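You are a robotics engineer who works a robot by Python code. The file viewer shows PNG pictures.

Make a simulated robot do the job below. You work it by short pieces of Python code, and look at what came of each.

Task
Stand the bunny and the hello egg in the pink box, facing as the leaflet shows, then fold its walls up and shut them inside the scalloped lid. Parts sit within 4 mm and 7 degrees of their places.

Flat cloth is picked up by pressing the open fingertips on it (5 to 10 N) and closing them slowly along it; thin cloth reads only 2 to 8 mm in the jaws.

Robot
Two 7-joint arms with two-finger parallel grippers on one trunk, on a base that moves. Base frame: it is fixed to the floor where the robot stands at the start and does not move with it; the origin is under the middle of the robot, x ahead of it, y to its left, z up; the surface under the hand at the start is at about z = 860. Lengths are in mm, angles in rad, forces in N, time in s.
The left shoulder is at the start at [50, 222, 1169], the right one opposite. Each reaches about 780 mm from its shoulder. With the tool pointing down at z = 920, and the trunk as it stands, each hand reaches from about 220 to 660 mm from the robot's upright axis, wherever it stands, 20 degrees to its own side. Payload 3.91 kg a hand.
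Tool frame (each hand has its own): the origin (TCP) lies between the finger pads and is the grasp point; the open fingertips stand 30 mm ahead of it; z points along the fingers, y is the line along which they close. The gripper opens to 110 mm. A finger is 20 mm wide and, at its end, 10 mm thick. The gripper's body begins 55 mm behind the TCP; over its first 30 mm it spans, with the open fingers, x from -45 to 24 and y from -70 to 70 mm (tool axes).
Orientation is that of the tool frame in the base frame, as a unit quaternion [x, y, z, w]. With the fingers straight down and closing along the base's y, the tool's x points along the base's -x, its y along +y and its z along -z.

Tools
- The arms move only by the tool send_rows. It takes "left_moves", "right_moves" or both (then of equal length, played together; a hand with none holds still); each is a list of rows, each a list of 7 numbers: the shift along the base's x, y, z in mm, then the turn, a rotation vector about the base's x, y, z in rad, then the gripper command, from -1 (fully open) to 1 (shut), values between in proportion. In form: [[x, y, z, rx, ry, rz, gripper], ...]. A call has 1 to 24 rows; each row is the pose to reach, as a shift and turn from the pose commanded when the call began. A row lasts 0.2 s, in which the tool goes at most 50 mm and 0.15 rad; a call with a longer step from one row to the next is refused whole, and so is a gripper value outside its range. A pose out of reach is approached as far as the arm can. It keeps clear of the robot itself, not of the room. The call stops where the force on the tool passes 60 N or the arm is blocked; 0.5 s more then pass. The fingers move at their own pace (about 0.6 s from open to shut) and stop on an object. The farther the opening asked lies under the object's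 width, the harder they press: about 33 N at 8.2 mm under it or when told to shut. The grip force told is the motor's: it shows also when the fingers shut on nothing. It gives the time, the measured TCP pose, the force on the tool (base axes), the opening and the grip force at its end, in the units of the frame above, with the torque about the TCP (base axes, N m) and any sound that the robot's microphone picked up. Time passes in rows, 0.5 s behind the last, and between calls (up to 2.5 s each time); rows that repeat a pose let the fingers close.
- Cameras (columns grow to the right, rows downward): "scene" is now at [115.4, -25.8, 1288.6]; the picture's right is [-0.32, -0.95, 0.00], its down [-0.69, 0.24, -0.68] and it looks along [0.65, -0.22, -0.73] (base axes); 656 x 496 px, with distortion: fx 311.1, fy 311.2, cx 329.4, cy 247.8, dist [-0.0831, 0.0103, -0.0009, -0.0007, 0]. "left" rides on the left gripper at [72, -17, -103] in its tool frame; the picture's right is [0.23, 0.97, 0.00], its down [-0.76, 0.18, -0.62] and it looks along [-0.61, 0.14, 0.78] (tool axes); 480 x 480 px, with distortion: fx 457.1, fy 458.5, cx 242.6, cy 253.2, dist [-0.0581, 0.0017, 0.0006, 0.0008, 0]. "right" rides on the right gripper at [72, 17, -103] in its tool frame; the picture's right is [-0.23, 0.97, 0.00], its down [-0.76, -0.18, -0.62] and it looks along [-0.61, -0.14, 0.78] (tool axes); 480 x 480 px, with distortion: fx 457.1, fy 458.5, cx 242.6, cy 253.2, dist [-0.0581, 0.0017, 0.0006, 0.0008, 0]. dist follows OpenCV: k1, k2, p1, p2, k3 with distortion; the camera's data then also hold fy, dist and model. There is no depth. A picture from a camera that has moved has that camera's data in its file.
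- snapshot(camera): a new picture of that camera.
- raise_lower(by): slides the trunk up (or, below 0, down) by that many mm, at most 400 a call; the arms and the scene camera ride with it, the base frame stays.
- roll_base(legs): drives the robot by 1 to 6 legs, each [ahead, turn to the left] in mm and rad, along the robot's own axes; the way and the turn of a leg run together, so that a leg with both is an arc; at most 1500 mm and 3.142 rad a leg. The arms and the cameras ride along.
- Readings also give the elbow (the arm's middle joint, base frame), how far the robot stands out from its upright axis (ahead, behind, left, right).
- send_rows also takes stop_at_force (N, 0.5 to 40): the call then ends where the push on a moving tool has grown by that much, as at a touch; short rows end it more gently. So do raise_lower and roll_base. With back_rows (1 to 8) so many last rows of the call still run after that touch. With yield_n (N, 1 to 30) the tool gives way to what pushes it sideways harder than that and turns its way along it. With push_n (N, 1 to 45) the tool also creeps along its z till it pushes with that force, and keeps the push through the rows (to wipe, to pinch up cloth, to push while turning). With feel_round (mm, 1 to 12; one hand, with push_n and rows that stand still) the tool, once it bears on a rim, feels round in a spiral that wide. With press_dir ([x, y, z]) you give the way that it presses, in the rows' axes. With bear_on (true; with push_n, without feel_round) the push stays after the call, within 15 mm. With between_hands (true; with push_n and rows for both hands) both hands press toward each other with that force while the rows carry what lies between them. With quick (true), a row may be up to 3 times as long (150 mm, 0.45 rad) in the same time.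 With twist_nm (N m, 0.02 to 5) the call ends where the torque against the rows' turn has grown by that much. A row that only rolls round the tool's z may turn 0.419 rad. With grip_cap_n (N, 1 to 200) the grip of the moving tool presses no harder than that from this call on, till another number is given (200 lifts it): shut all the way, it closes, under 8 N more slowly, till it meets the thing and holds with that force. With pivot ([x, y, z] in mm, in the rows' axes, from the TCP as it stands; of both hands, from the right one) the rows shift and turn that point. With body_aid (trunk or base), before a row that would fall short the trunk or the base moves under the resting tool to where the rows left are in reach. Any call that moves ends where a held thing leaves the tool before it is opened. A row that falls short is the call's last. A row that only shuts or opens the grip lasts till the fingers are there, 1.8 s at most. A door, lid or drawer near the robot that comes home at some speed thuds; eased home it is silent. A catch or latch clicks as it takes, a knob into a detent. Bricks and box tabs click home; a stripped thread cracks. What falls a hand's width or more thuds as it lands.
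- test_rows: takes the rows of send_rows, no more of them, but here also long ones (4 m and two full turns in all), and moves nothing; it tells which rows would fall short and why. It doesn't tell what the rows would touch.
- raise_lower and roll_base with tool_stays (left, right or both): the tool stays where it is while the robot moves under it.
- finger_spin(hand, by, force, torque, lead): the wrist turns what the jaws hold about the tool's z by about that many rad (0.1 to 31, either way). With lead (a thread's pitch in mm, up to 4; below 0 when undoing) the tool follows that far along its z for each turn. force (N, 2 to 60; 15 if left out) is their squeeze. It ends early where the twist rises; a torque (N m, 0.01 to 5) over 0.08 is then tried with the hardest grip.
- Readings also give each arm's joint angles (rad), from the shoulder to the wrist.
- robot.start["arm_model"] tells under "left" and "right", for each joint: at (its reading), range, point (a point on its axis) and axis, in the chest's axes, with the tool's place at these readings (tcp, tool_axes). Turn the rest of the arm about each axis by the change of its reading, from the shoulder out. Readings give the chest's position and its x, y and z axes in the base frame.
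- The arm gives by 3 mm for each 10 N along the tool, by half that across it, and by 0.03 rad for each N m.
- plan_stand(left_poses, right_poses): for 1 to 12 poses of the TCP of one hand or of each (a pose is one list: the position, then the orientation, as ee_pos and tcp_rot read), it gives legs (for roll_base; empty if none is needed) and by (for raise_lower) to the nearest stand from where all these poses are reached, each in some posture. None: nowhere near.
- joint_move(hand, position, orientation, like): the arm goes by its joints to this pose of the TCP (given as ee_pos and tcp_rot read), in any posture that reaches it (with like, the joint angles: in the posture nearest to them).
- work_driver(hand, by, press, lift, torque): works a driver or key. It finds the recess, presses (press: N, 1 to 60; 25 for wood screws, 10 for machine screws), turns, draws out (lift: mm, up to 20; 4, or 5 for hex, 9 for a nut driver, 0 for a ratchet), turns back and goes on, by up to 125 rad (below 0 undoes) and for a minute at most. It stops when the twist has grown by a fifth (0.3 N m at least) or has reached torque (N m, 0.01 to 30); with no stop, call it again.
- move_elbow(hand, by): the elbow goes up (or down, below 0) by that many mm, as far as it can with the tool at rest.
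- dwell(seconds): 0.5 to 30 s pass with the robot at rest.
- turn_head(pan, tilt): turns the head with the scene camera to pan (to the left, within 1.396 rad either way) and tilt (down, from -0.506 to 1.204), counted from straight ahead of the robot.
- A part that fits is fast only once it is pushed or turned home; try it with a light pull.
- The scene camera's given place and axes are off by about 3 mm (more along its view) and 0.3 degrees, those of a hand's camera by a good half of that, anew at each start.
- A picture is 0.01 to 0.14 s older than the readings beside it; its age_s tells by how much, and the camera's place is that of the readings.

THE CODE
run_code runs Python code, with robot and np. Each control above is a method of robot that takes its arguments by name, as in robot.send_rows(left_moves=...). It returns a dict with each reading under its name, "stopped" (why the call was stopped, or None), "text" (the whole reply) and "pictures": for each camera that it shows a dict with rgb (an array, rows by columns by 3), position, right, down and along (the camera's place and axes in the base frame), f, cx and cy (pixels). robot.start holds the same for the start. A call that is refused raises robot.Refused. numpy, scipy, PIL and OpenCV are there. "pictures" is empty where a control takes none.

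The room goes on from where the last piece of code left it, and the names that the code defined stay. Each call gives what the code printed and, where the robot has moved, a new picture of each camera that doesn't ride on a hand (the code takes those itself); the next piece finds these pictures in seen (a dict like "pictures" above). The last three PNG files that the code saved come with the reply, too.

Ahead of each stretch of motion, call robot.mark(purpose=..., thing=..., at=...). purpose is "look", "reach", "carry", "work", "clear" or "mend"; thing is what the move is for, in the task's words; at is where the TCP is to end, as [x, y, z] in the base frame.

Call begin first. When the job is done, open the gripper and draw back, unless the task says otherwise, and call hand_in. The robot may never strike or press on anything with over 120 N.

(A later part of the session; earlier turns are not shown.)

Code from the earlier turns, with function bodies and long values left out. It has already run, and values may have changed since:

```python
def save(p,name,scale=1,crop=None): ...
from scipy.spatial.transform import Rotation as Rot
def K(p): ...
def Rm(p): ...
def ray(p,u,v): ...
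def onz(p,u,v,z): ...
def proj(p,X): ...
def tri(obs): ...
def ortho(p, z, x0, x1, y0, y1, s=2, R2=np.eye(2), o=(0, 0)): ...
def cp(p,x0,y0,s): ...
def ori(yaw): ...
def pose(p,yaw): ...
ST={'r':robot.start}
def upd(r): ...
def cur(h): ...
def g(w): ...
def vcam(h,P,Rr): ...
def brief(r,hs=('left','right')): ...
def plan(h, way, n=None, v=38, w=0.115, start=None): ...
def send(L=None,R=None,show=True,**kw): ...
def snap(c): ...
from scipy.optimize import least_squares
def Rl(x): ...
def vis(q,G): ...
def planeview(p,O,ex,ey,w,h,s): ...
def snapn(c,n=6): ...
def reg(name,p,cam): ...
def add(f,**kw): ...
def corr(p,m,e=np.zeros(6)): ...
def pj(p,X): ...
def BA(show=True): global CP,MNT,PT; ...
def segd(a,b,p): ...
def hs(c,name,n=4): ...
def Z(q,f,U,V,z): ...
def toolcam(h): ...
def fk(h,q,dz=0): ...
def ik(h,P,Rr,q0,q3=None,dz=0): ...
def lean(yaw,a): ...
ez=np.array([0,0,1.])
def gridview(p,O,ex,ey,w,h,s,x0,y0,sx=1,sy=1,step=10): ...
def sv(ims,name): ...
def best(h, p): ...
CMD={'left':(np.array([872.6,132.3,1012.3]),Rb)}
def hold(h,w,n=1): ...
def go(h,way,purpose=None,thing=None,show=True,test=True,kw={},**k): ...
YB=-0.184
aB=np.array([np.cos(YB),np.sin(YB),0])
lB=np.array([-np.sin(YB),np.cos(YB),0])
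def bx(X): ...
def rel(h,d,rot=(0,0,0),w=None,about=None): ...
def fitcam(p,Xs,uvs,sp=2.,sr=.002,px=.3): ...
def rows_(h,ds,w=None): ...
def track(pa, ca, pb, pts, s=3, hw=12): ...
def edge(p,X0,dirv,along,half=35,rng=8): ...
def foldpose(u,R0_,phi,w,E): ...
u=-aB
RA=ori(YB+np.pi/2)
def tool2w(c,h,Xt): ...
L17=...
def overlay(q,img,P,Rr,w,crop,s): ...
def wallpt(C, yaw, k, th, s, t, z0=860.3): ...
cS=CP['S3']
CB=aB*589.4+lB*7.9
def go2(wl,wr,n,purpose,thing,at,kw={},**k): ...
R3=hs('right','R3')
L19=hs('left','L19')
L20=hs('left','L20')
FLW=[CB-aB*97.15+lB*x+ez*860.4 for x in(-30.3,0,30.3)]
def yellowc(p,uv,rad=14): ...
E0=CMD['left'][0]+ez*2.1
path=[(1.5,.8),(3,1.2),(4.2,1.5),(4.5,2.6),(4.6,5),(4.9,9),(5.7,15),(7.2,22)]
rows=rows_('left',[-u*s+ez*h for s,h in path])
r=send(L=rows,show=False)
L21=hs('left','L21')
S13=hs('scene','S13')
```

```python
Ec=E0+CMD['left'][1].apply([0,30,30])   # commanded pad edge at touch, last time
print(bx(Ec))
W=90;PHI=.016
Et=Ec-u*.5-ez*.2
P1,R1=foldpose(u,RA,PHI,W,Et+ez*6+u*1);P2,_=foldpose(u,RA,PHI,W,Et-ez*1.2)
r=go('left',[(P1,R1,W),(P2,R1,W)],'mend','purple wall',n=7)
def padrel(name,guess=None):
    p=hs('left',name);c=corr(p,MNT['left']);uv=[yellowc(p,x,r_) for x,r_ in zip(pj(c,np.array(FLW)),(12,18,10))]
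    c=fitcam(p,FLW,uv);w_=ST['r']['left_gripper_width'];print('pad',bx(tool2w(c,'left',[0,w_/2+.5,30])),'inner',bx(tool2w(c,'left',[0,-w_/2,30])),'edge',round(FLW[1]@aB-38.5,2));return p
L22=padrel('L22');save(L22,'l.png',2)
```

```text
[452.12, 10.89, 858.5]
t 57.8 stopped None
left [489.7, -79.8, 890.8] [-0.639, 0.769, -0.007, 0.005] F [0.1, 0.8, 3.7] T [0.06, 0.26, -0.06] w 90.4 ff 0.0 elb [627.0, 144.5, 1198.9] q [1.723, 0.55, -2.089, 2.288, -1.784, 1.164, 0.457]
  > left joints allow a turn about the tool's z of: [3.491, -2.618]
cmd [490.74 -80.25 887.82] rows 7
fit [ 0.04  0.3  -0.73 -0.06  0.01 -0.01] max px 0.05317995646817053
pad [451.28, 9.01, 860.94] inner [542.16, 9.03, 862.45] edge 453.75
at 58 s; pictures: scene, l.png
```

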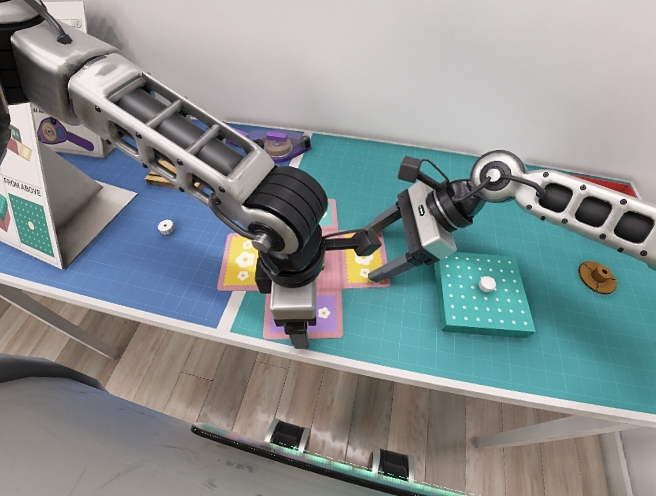

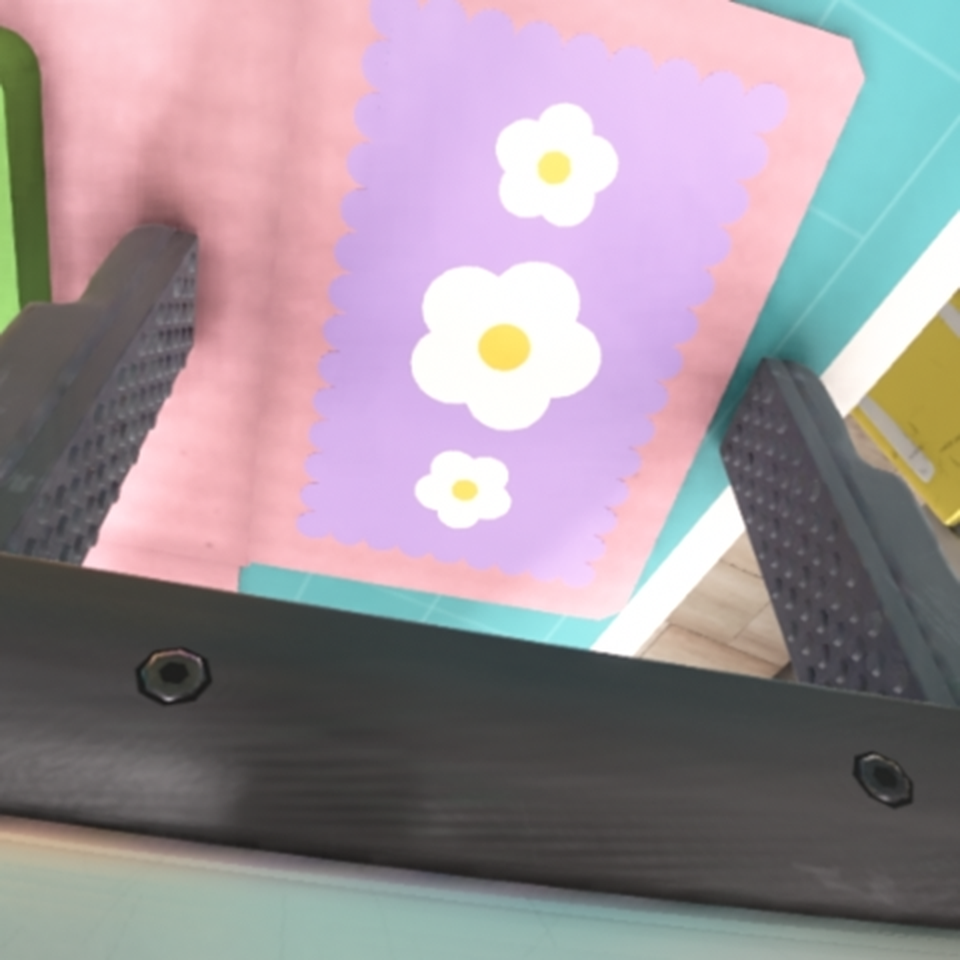

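```python
def step(h,ds,purpose=None,thing=None,**kw):
    rows=rows_(h,ds)
    if purpose: robot.mark(purpose=purpose,thing=thing,at=(CMD[h][0]+rows[-1][:3]).tolist())
    r=send(**{h[0].upper():rows},show=False,**kw);brief(r);CMD[h]=(CMD[h][0]+rows[-1][:3],CMD[h][1]);return r
r=step('left',[-u*1.6,-u*3.2+ez*.2,-u*4.2+ez*.5],'work','purple wall')
L23=padrel('L23');save(L23,'a.png',7,(320,120,460,290))
```

```text
t 58.8 stopped None
left [491.5, -81.0, 890.4] [-0.639, 0.769, -0.006, 0.005] F [-2.3, 0.7, 3.0] T [0.03, 0.19, 0.0] w 90.4 ff 0.2 elb [627.4, 141.3, 1196.5] q [1.723, 0.553, -2.087, 2.281, -1.777, 1.162, 0.445]
right [559.9, -221.1, 889.5] [0.719, 0.594, 0.278, -0.229] F [-0.7, -1.3, 14.1] T [0.18, 0.15, 0.06] w 79.8 ff 0.1 elb [294.2, -498.2, 1080.2] q [1.223, 0.546, -1.557, 1.613, -1.267, 0.932, -1.004]
  > left joints allow a turn about the tool's z of: [3.491, -2.618]
fit [-0.02 -0.05 -0.71 -0.02 -0.01 -0.01] max px 0.027835305533983504
pad [453.46, 8.75, 861.23] inner [544.36, 8.85, 862.51] edge 453.75
at 59 s; pictures: scene, a.png
```

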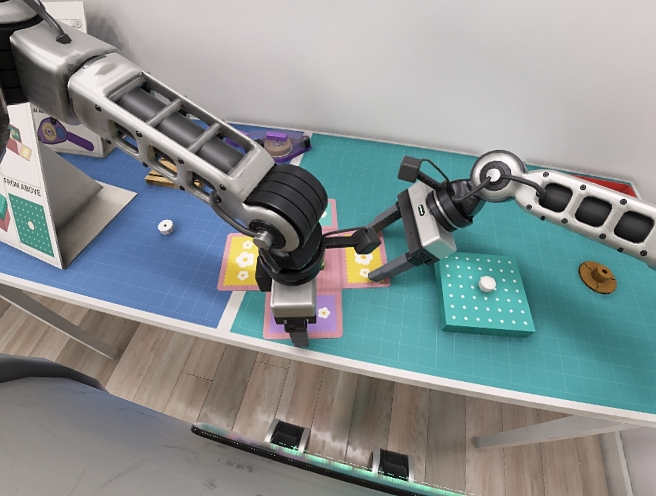

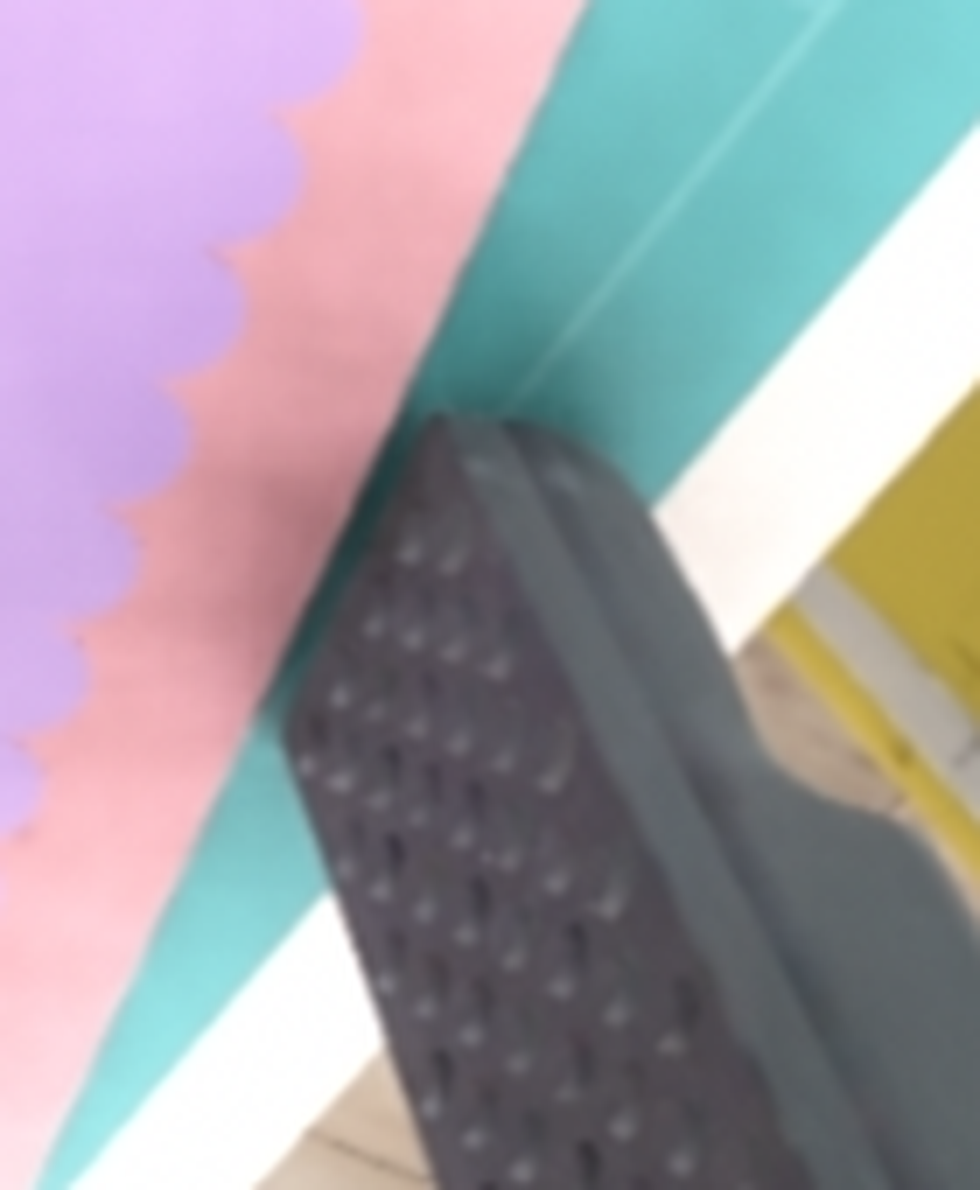

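```python
r=step('left',[-u*1.3,-u*2.5],'work','purple wall')
L24=padrel('L24');save(L24,'a.png',7,(320,120,460,290))
```

```text
t 59.3 stopped None
left [494.0, -81.0, 891.6] [-0.638, 0.77, -0.006, 0.005] F [-4.5, 1.6, 2.8] T [0.0, 0.07, 0.0] w 90.9 ff 1.5 elb [625.5, 143.4, 1200.4] q [1.723, 0.555, -2.087, 2.274, -1.773, 1.161, 0.435]
right [559.9, -221.1, 889.5] [0.719, 0.594, 0.278, -0.229] F [-0.4, -1.8, 13.8] T [0.15, 0.14, -0.08] w 79.8 ff 0.1 elb [294.2, -498.2, 1080.2] q [1.223, 0.546, -1.557, 1.613, -1.267, 0.932, -1.004]
  > left joints allow a turn about the tool's z of: [3.491, -2.618]
fit [ 0.09 -0.38 -0.88 -0.03  0.28 -0.36] max px 0.10077232869554109
pad [454.86, 8.77, 861.06] inner [546.25, 8.76, 862.4] edge 453.75
at 59 s; pictures: scene, a.png
```

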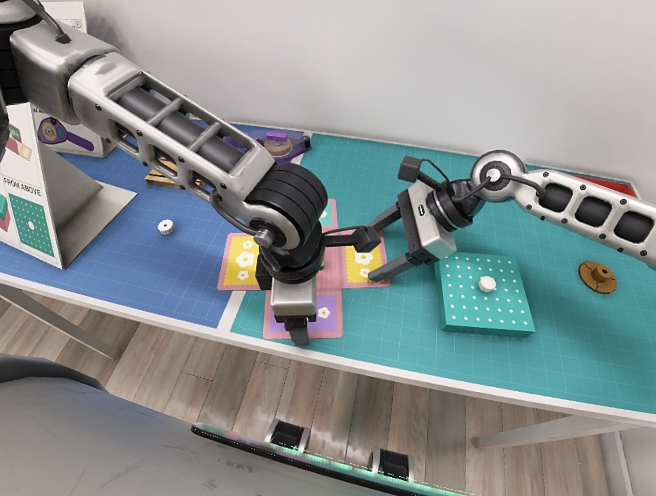

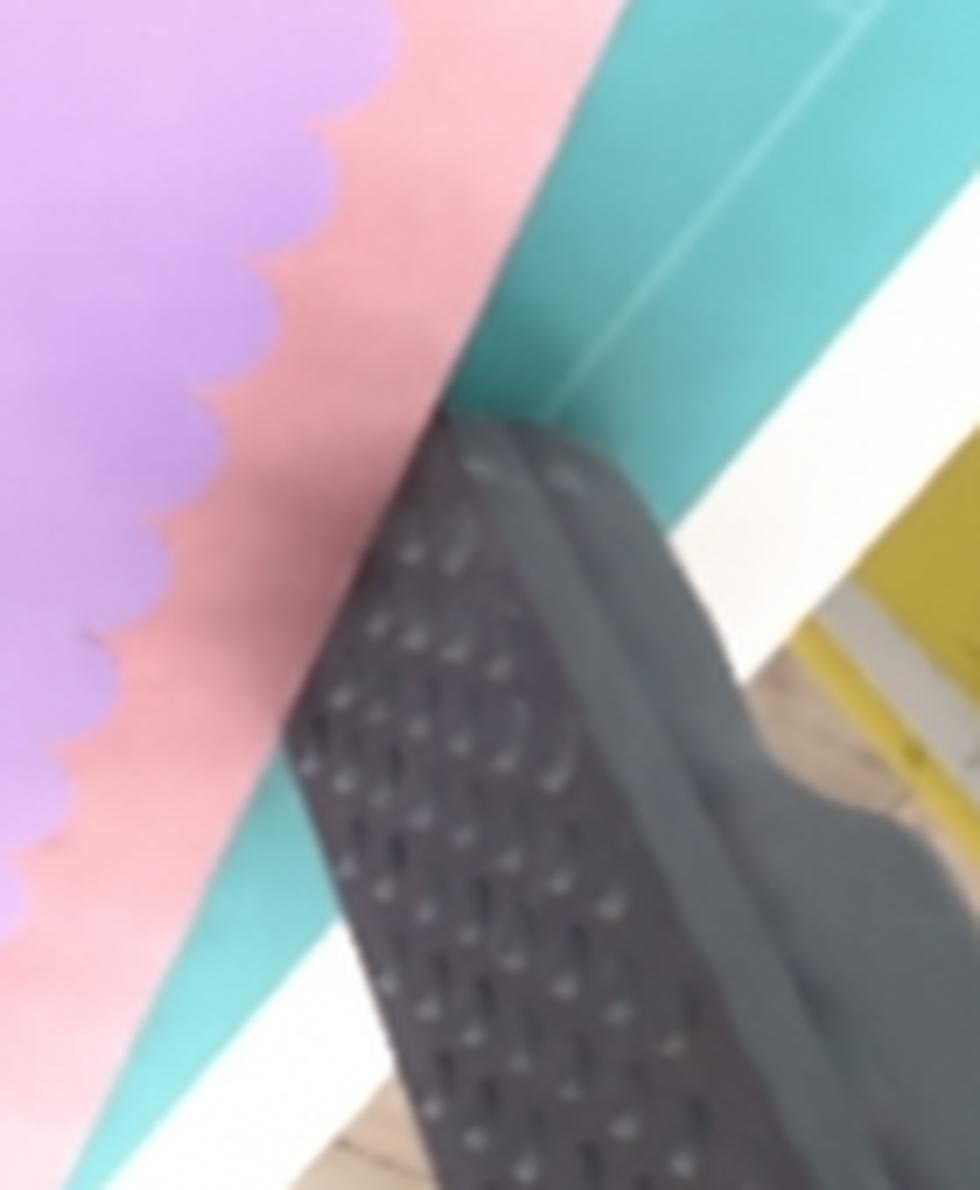

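```python
EL=CMD['left'][0].copy()
r=step('left',[-u*.2+ez*1.2,-u*.4+ez*3,-u*.6+ez*5.5,-u*.9+ez*9],'work','purple wall')
L25=hs('left','L25');save(L25,'a.png',7,(320,120,460,290));save(L25,'l.png',2)
```

```text
t 60.5 stopped None
left [498.6, -79.9, 898.5] [-0.64, 0.769, -0.009, 0.007] F [0.6, -0.6, -0.1] T [-0.02, 0.0, 0.0] w 90.5 ff 0.1 elb [626.0, 149.9, 1205.0] q [1.742, 0.567, -2.075, 2.278, -1.751, 1.173, 0.419]
right [560.4, -222.5, 889.5] [0.721, 0.592, 0.28, -0.228] F [0.0, -0.6, 14.7] T [0.16, 0.15, -0.19] w 79.7 ff 0.1 elb [293.4, -499.1, 1081.3] q [1.223, 0.548, -1.559, 1.616, -1.271, 0.925, -0.995]
  > left joints allow a turn about the tool's z of: [3.316, -2.618]
at 60 s; pictures: scene, a.png, l.png
```

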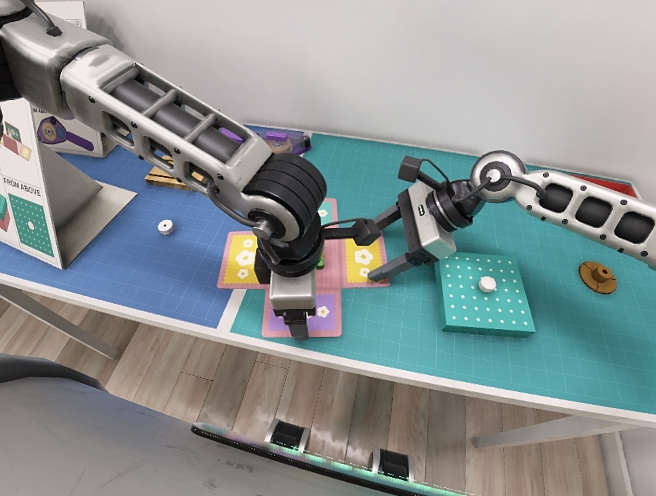

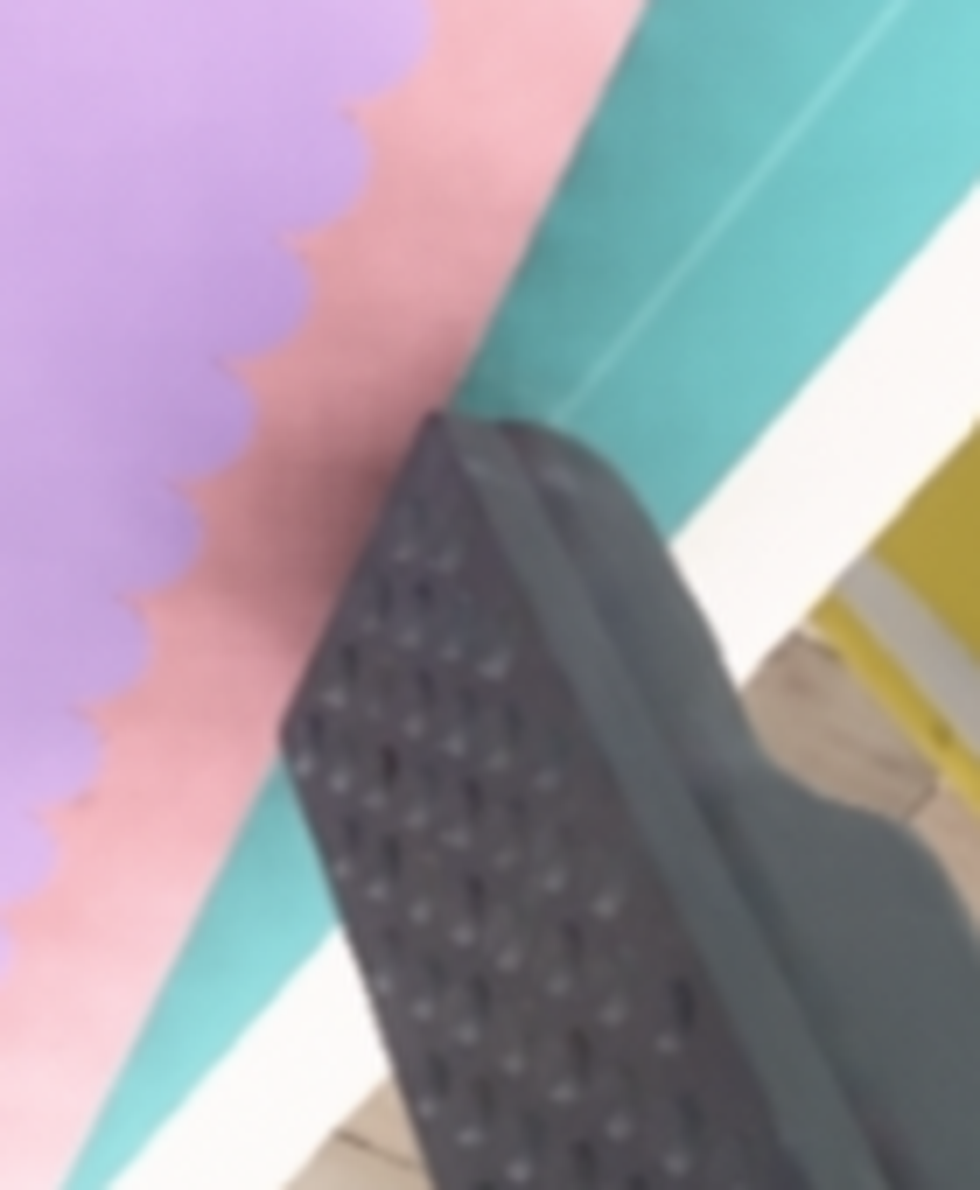

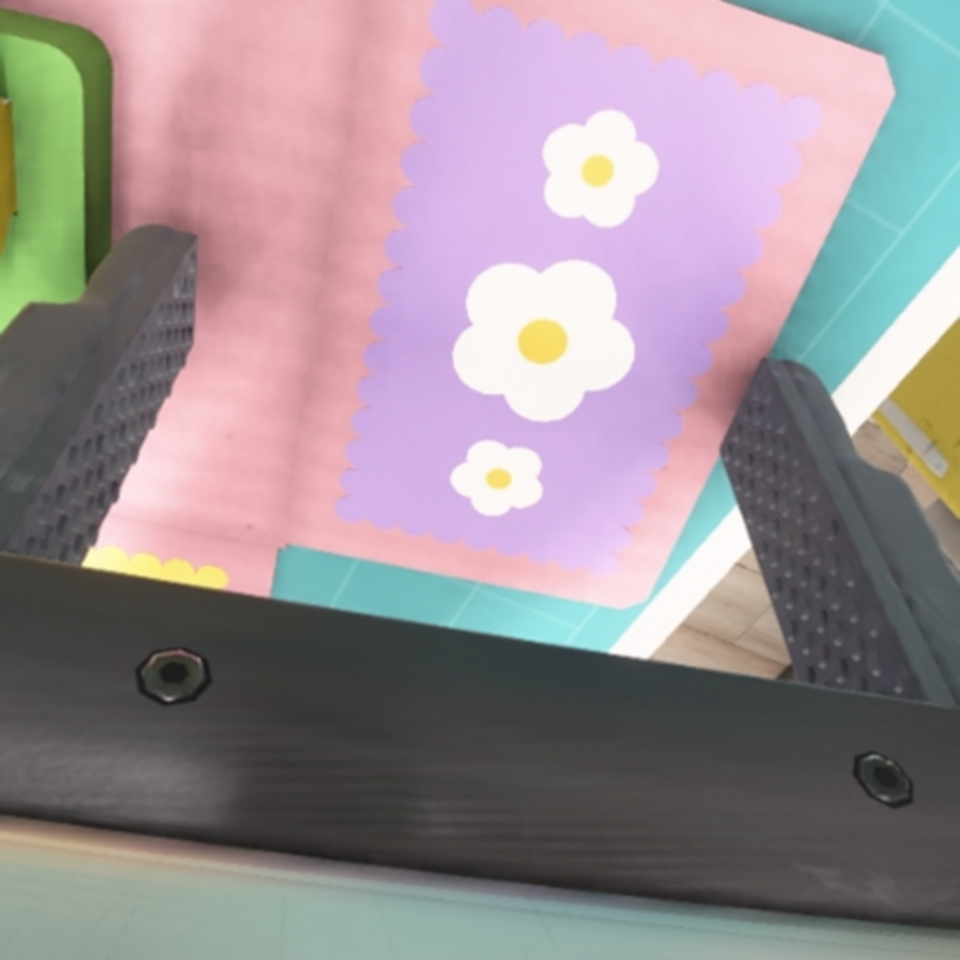

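```python
S14=hs('scene','S14');save(S14,'b.png',6,(205,190,405,370))
c25=corr(L25,MNT['left']);f25=cp(L25,0,0,2);c22=corr(L22,MNT['left']);f22=cp(L22,0,0,2)
def fitwall(c,obs,k,x0,dz=False):
    def f(x): return np.concatenate([pj(c,wallpt(aB*x[0]+lB*x[1],x[2],k,x[3],s,t,860.3+(x[4] if dz else 0)))[0]-uv for (s,t),uv in obs]+[[x[4]*.3]])
    s=least_squares(f,list(x0)+[0]);print('a,l',s.x[:2],'yaw',round(s.x[2],4),'deg',round(np.degrees(s.x[3]),1),'dz',round(s.x[4],2),'res',abs(s.fun).max().round(2));return s.x
for p,c,f_,uvs in((L22,c22,f22,((554,168),(504,347),(464,490),(864,79),(618,613),(241,565))),(L25,c25,f25,((597,171),(543,341),(498,479),(896,95),(644,603),(287,545)))):
    uv=[np.array(f_(*x)[1:]) for x in uvs]
    for i,r_ in enumerate((12,18,10)): uv[i]=yellowc(p,uv[i],r_)
    x=fitwall(c,list(zip(((38,30.3),(38,0),(38,-30.3),(76.4,52.6),(76.4,-52.6),(0,-58)),uv)),2,(589,8,YB,0),True)
    print('edge',bx(wallpt(aB*x[0]+lB*x[1],x[2],2,x[3],76.4,0,860.3+x[4])),'pad',bx(tool2w(c,'left',[0,46.7,31.2])))
```

```text
a,l [589.8    7.36] yaw -0.1919 deg -1.0 dz 0.04 res 1.51
edge [454.22, 8.43, 859.04] pad [450.35, 9.46, 858.2]
a,l [592.22   7.91] yaw -0.198 deg 1.4 dz -0.13 res 1.2
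edge [456.66, 9.81, 862.09] pad [460.15, 9.25, 867.11]
at 60 s; pictures: b.png
```

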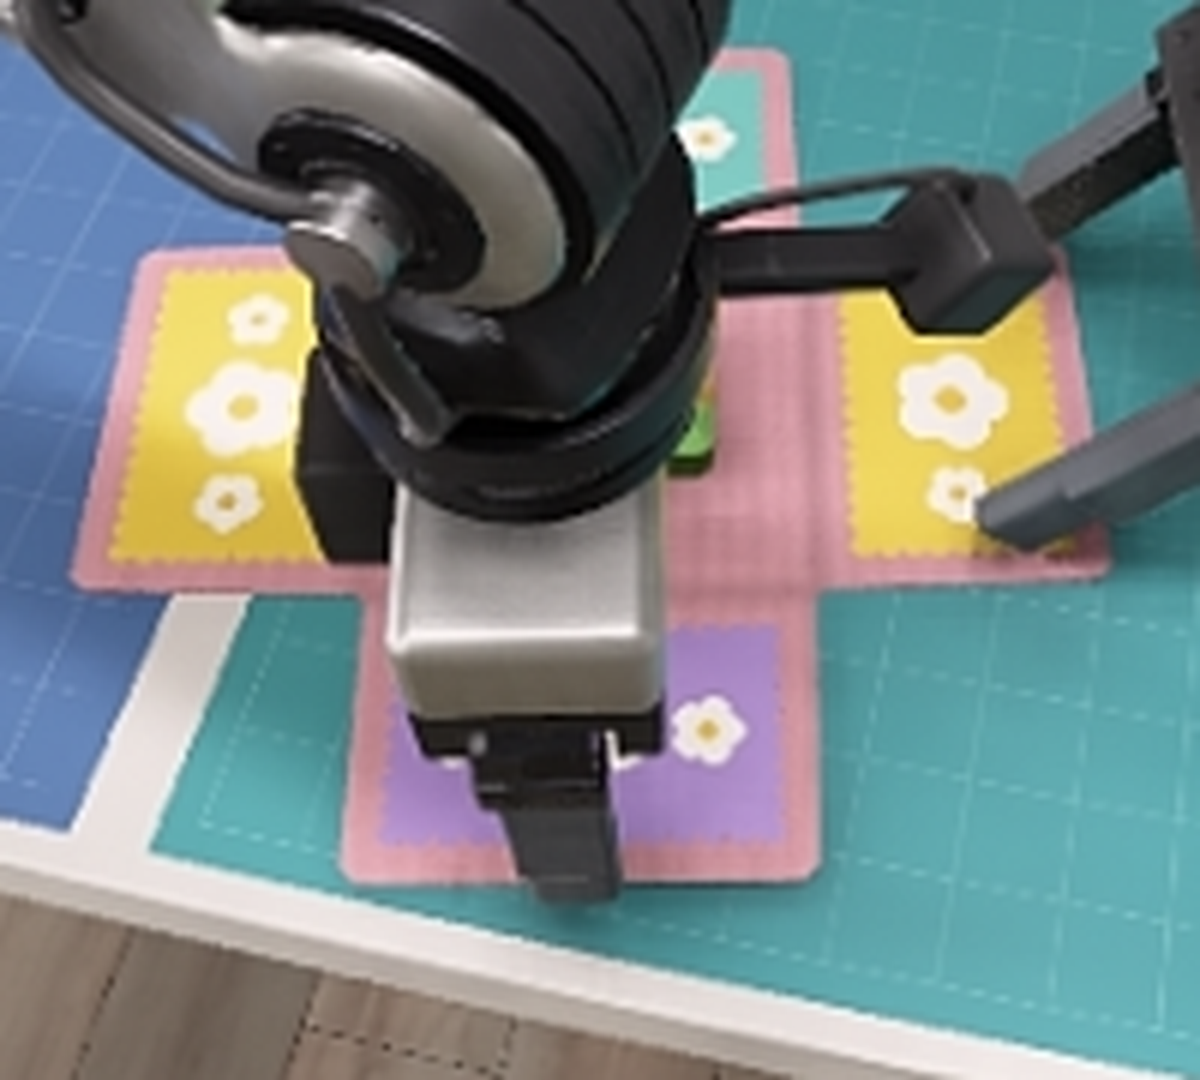

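```python
L26=hs('left','L26');print('change',[np.round(yellowc(L26,np.array(f25(*x)[1:]),r_)-yellowc(L25,np.array(f25(*x)[1:]),r_),2) for x,r_ in(((597,171),12),((543,341),18))])
En=CMD['left'][0]+CMD['left'][1].apply([0,45,30])
Ez=En[2]-8.3-.16      # commanded height of the table
YW=-0.198;u=-np.array([np.cos(YW),np.sin(YW),0]);RA=ori(YW+np.pi/2)
edge0=En+u*3.5;edge0[2]=Ez
HG=edge0-u*76.4+ez*.6
def cpose(u,R0_,phi,w,Cp,upz=2.5):
    Rr=Rot.from_rotvec(phi*np.cross(ez,u))*R0_;s=np.sign(R0_.apply([0,1,0])@u)
    return np.array(Cp)-Rr.apply([0,s*w/2,30-upz]),Rr,w
def arcp(HG,u,th,rad): return HG+rad*(u*np.cos(th)+ez*np.sin(th))
def mkrows(h,poses):
    P0,R0_=CMD[h];return [list(map(float,[*(P-P0),*(Rr*R0_.inv()).as_rotvec(),g(w)])) for P,Rr,w in poses]
def play(h,poses,purpose,thing,**kw):
    rows=mkrows(h,poses);t_=robot.test_rows(**{h+'_moves':rows})['text']
    if 'every row' not in t_: raise Exception(t_)
    robot.mark(purpose=purpose,thing=thing,at=poses[-1][0].tolist())
    r=send(**{h[0].upper():rows},show=False,**kw);brief(r)
    CMD[h]=poses[-1][:2] if not r['stopped'] else (cur(h)[0],poses[-1][1]);return r
W=40
ps=[cpose(u,RA,.04,70,edge0-u*1.5+ez*8.5,0),cpose(u,RA,.07,48,edge0+u*1.5+ez*8.3,0),cpose(u,RA,.08,W,edge0+u*3+ez*6.5,0),cpose(u,RA,.08,W,edge0+u*3+ez*3,0),cpose(u,RA,.08,W,edge0+u*1.5+ez*.8,0),cpose(u,RA,.08,W,edge0-u*1+ez*.7,0),cpose(u,RA,.08,W,edge0-u*2.8+ez*1.2,0)]
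for th,ph in((4.5,.1),(8,.14),(13,.19),(20,.23),(28,.25),(37,.25),(45,.25)): ps.append(cpose(u,RA,ph,W,arcp(HG,u,np.radians(th),73.2)))
r=play('left',ps,'work','purple wall')
L27=hs('left','L27');save(L27,'l.png',2)
S15=hs('scene','S15');save(S15,'b.png',6,(205,190,405,370));save(snapn('right',2),'r.png',2)
```

```text
change [array([ 0.01, -0.  ]), array([0.  , 0.01])]
t 63.7 stopped None
left [487.0, -79.5, 944.9] [-0.628, 0.768, -0.096, 0.078] F [-0.1, 0.5, -0.7] T [-0.01, 0.07, -0.01] w 39.7 ff 0.3 elb [621.5, 127.5, 1234.2] q [1.859, 0.487, -2.014, 2.454, -1.85, 1.332, 0.677]
right [560.7, -222.6, 889.5] [0.721, 0.592, 0.28, -0.228] F [0.9, -0.6, 14.7] T [0.19, 0.13, -0.23] w 79.5 ff 0.1 elb [293.4, -499.1, 1081.3] q [1.223, 0.548, -1.557, 1.616, -1.271, 0.925, -0.995]
  > left joints allow a turn about the tool's z of: [3.84, -2.443]
at 64 s; pictures: scene, l.png, b.png, r.png
```

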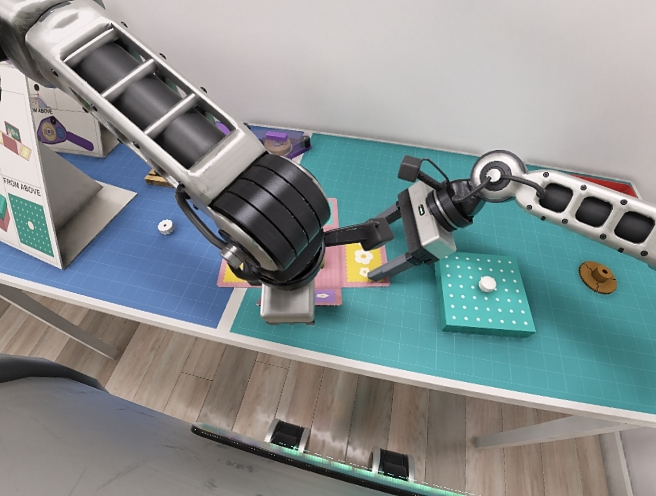

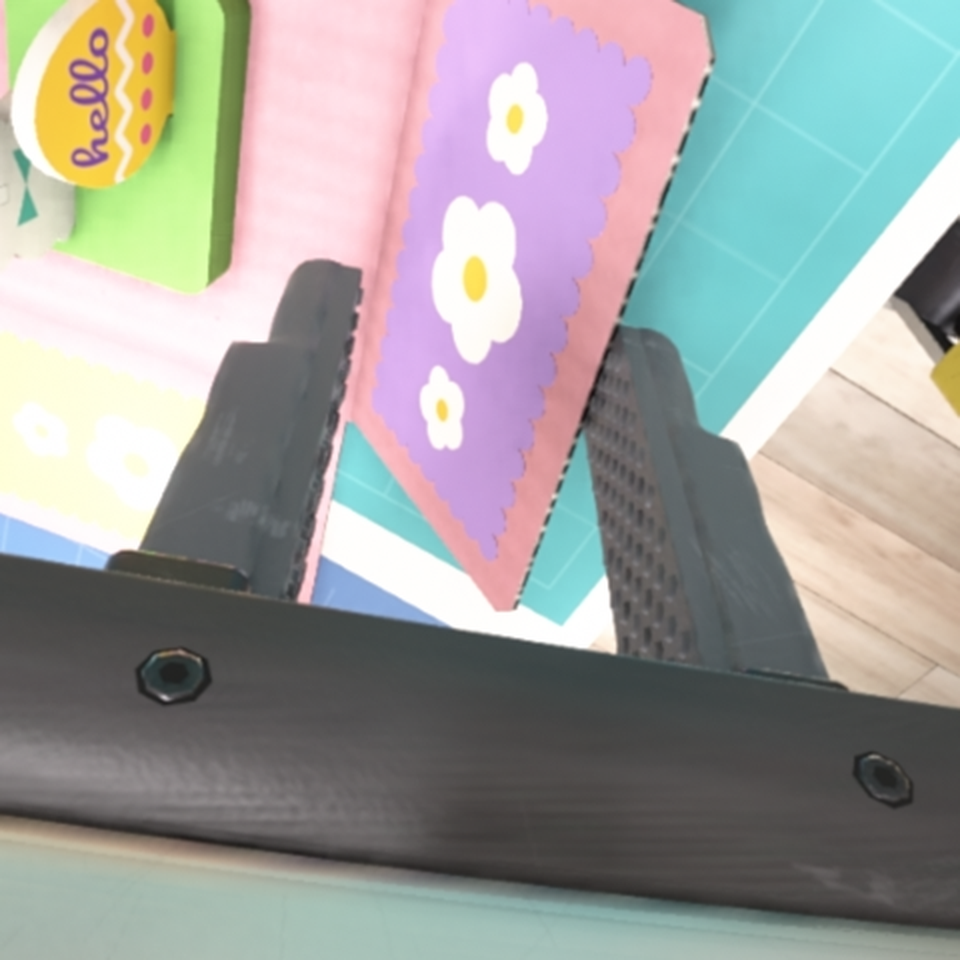

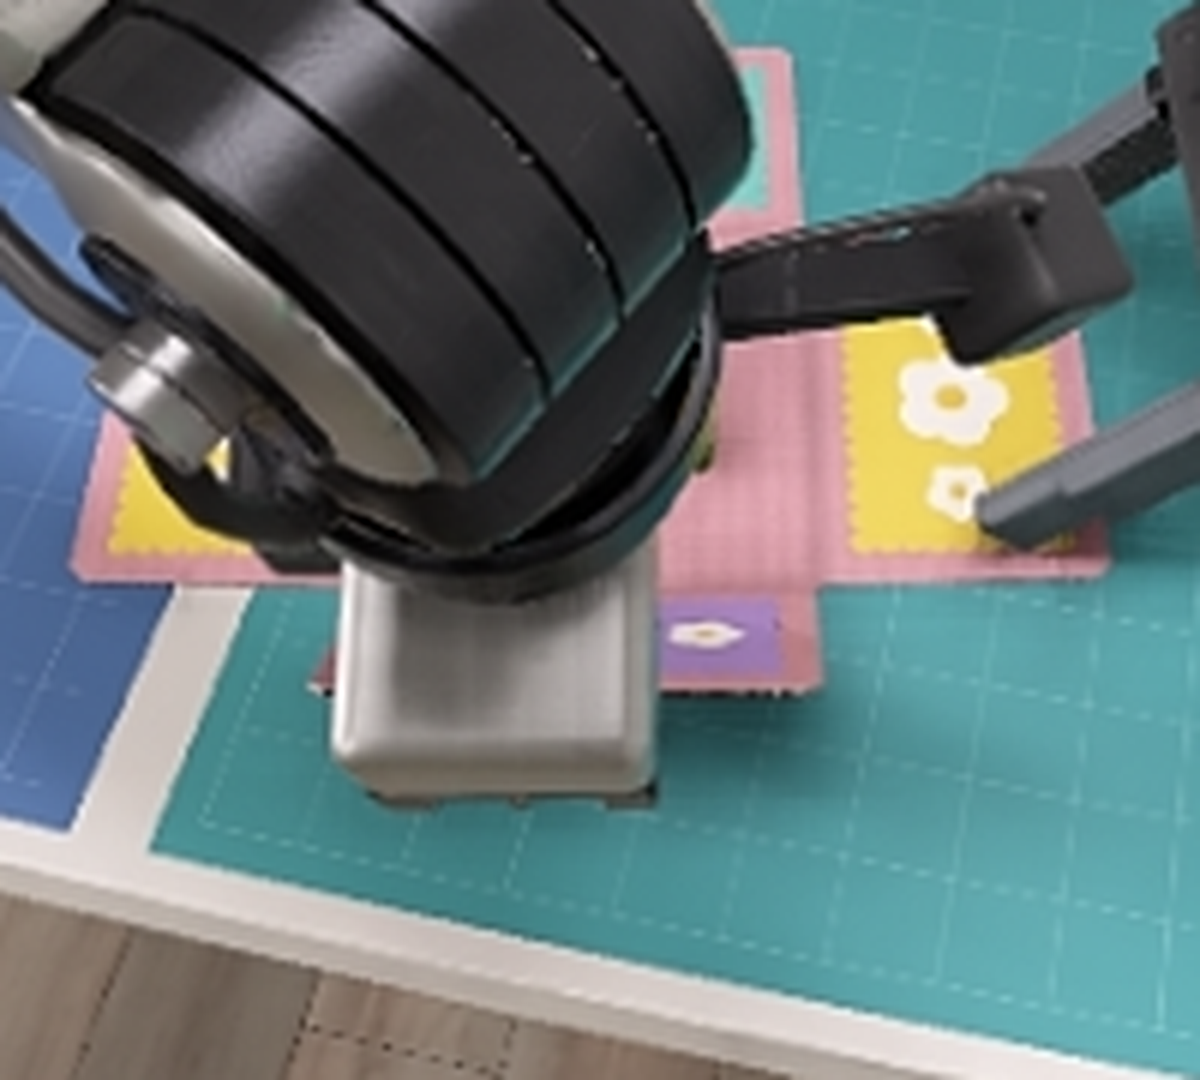

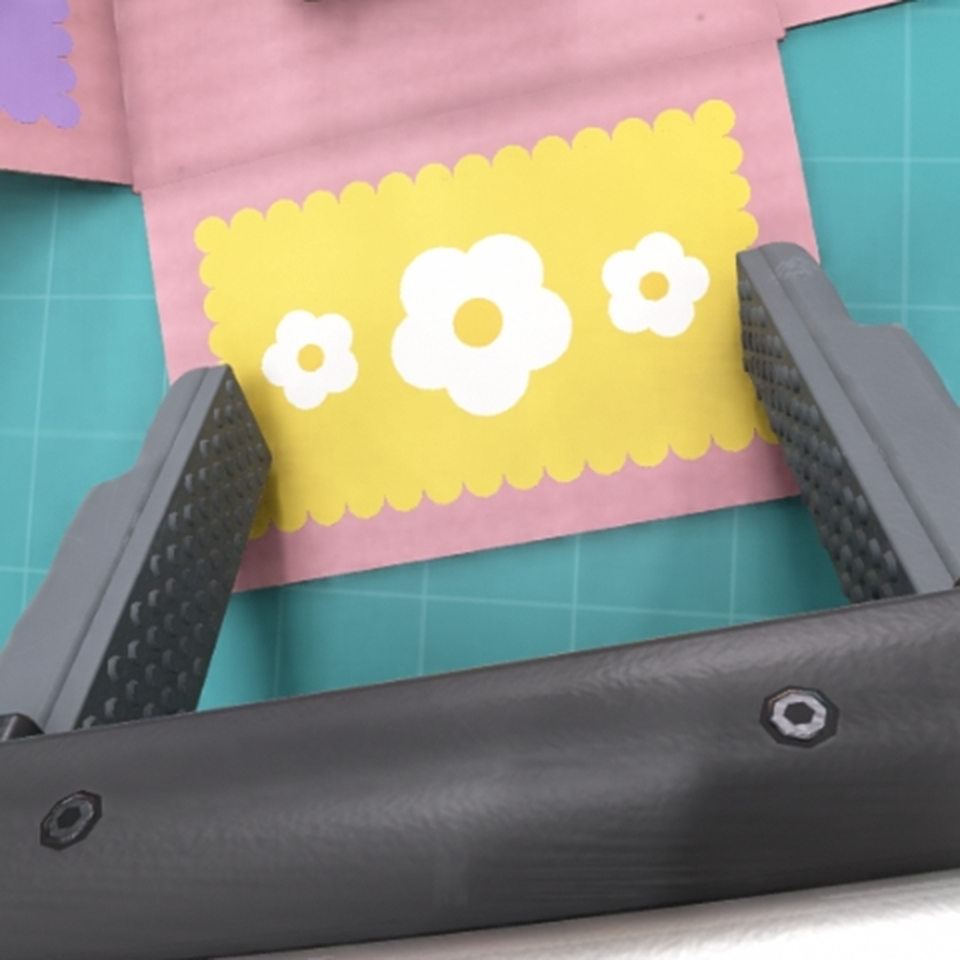

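```python
def flowers(p,c,C,yaw,k,th,ts=(30.3,0,-30.3)):
    out=[]
    for t in ts:
        X=wallpt(C,yaw,k,th,38,t);uv=pj(c,X)[0];dist=np.linalg.norm(X-c['position']);r_=int(round((7 if t==0 else 4.5)*c['f']/dist))
        out.append(((38,t),yellowc(p,uv,r_)))
    return out
c27=corr(L27,MNT['left']);f27=cp(L27,0,0,2)
ob=[((38,t),yellowc(L27,np.array(f27(*x)[1:]),r_)) for t,x,r_ in((30.3,(515,119),9),(0,(475,279),14),(-30.3,(442,410),8))]+[((76.4,52.6),np.array(f27(709,58)[1:])),((0,-58),np.array(f27(352,421)[1:]))]
x=fitwall(c27,ob,2,(593,8,-.2,.8),True)
Cw=aB*x[0]+lB*x[1];YW=x[2];u=-np.array([np.cos(YW),np.sin(YW),0]);RA=ori(YW+np.pi/2)
Ereal=tool2w(c27,'left',[0,21.2,31]);Ecmd=CMD['left'][0]+CMD['left'][1].apply([0,20,30]);off=Ecmd-Ereal
Hr=wallpt(Cw,YW,2,0,0,0);v=Ereal-Hr;print('off',off,'E polar',np.hypot(v@u,v[2]),np.degrees(np.arctan2(v[2],v@u)),'behind face',(v@u)*np.sin(x[3])-v[2]*np.cos(x[3]))
fs=cp(S15,205,190,6);print(bx(Z(cS,fs,951,397,860.6)),bx(Z(cS,fs,960,492,860.6)),bx(Z(cS,fs,108,553,860.6)))
def face(H,u,th,rad,b=1.2): return arcp(H,u,th,rad)+b*(u*np.sin(th)-ez*np.cos(th))
ps=[cpose(u,RA,ph,W,face(Hr,u,np.radians(th),rad)+off,0) for th,rad,ph in((52,70,.25),(60,69,.25),(69,68,.25),(78,68,.25),(85,68,.25),(89.5,68,.25),(91.5,68,.25))]
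r=play('left',ps,'work','purple wall')
L28=hs('left','L28');save(L28,'l.png',2)
S16=hs('scene','S16');save(S16,'b.png',6,(205,190,405,370));R4=hs('right','R4');save(R4,'r.png',2)
```

```text
a,l [594.27   8.93] yaw -0.1986 deg 44.8 dz -0.58 res 1.57
off [ 1.39  0.74 -0.91] E polar 72.9439005777765 41.86953561421356 behind face 3.6916678292870557
[591.16, -89.16, 860.6] [560.62, -88.82, 860.6] [546.92, 134.95, 860.6]
t 65.5 stopped None
left [541.5, -90.2, 961.7] [-0.628, 0.768, -0.096, 0.078] F [-0.8, -0.6, -0.8] T [0.0, 0.02, 0.01] w 39.7 ff 0.7 elb [616.3, 162.7, 1250.9] q [1.925, 0.592, -2.014, 2.316, -1.752, 1.29, 0.414]
right [560.7, -222.6, 889.5] [0.721, 0.592, 0.28, -0.228] F [0.5, -0.7, 14.4] T [0.18, 0.11, -0.19] w 79.5 ff 0.0 elb [292.4, -500.0, 1076.4] q [1.225, 0.548, -1.557, 1.616, -1.269, 0.927, -0.993]
  > left joints allow a turn about the tool's z of: [3.491, -2.618]
at 65 s; pictures: scene, l.png, b.png, r.png
```

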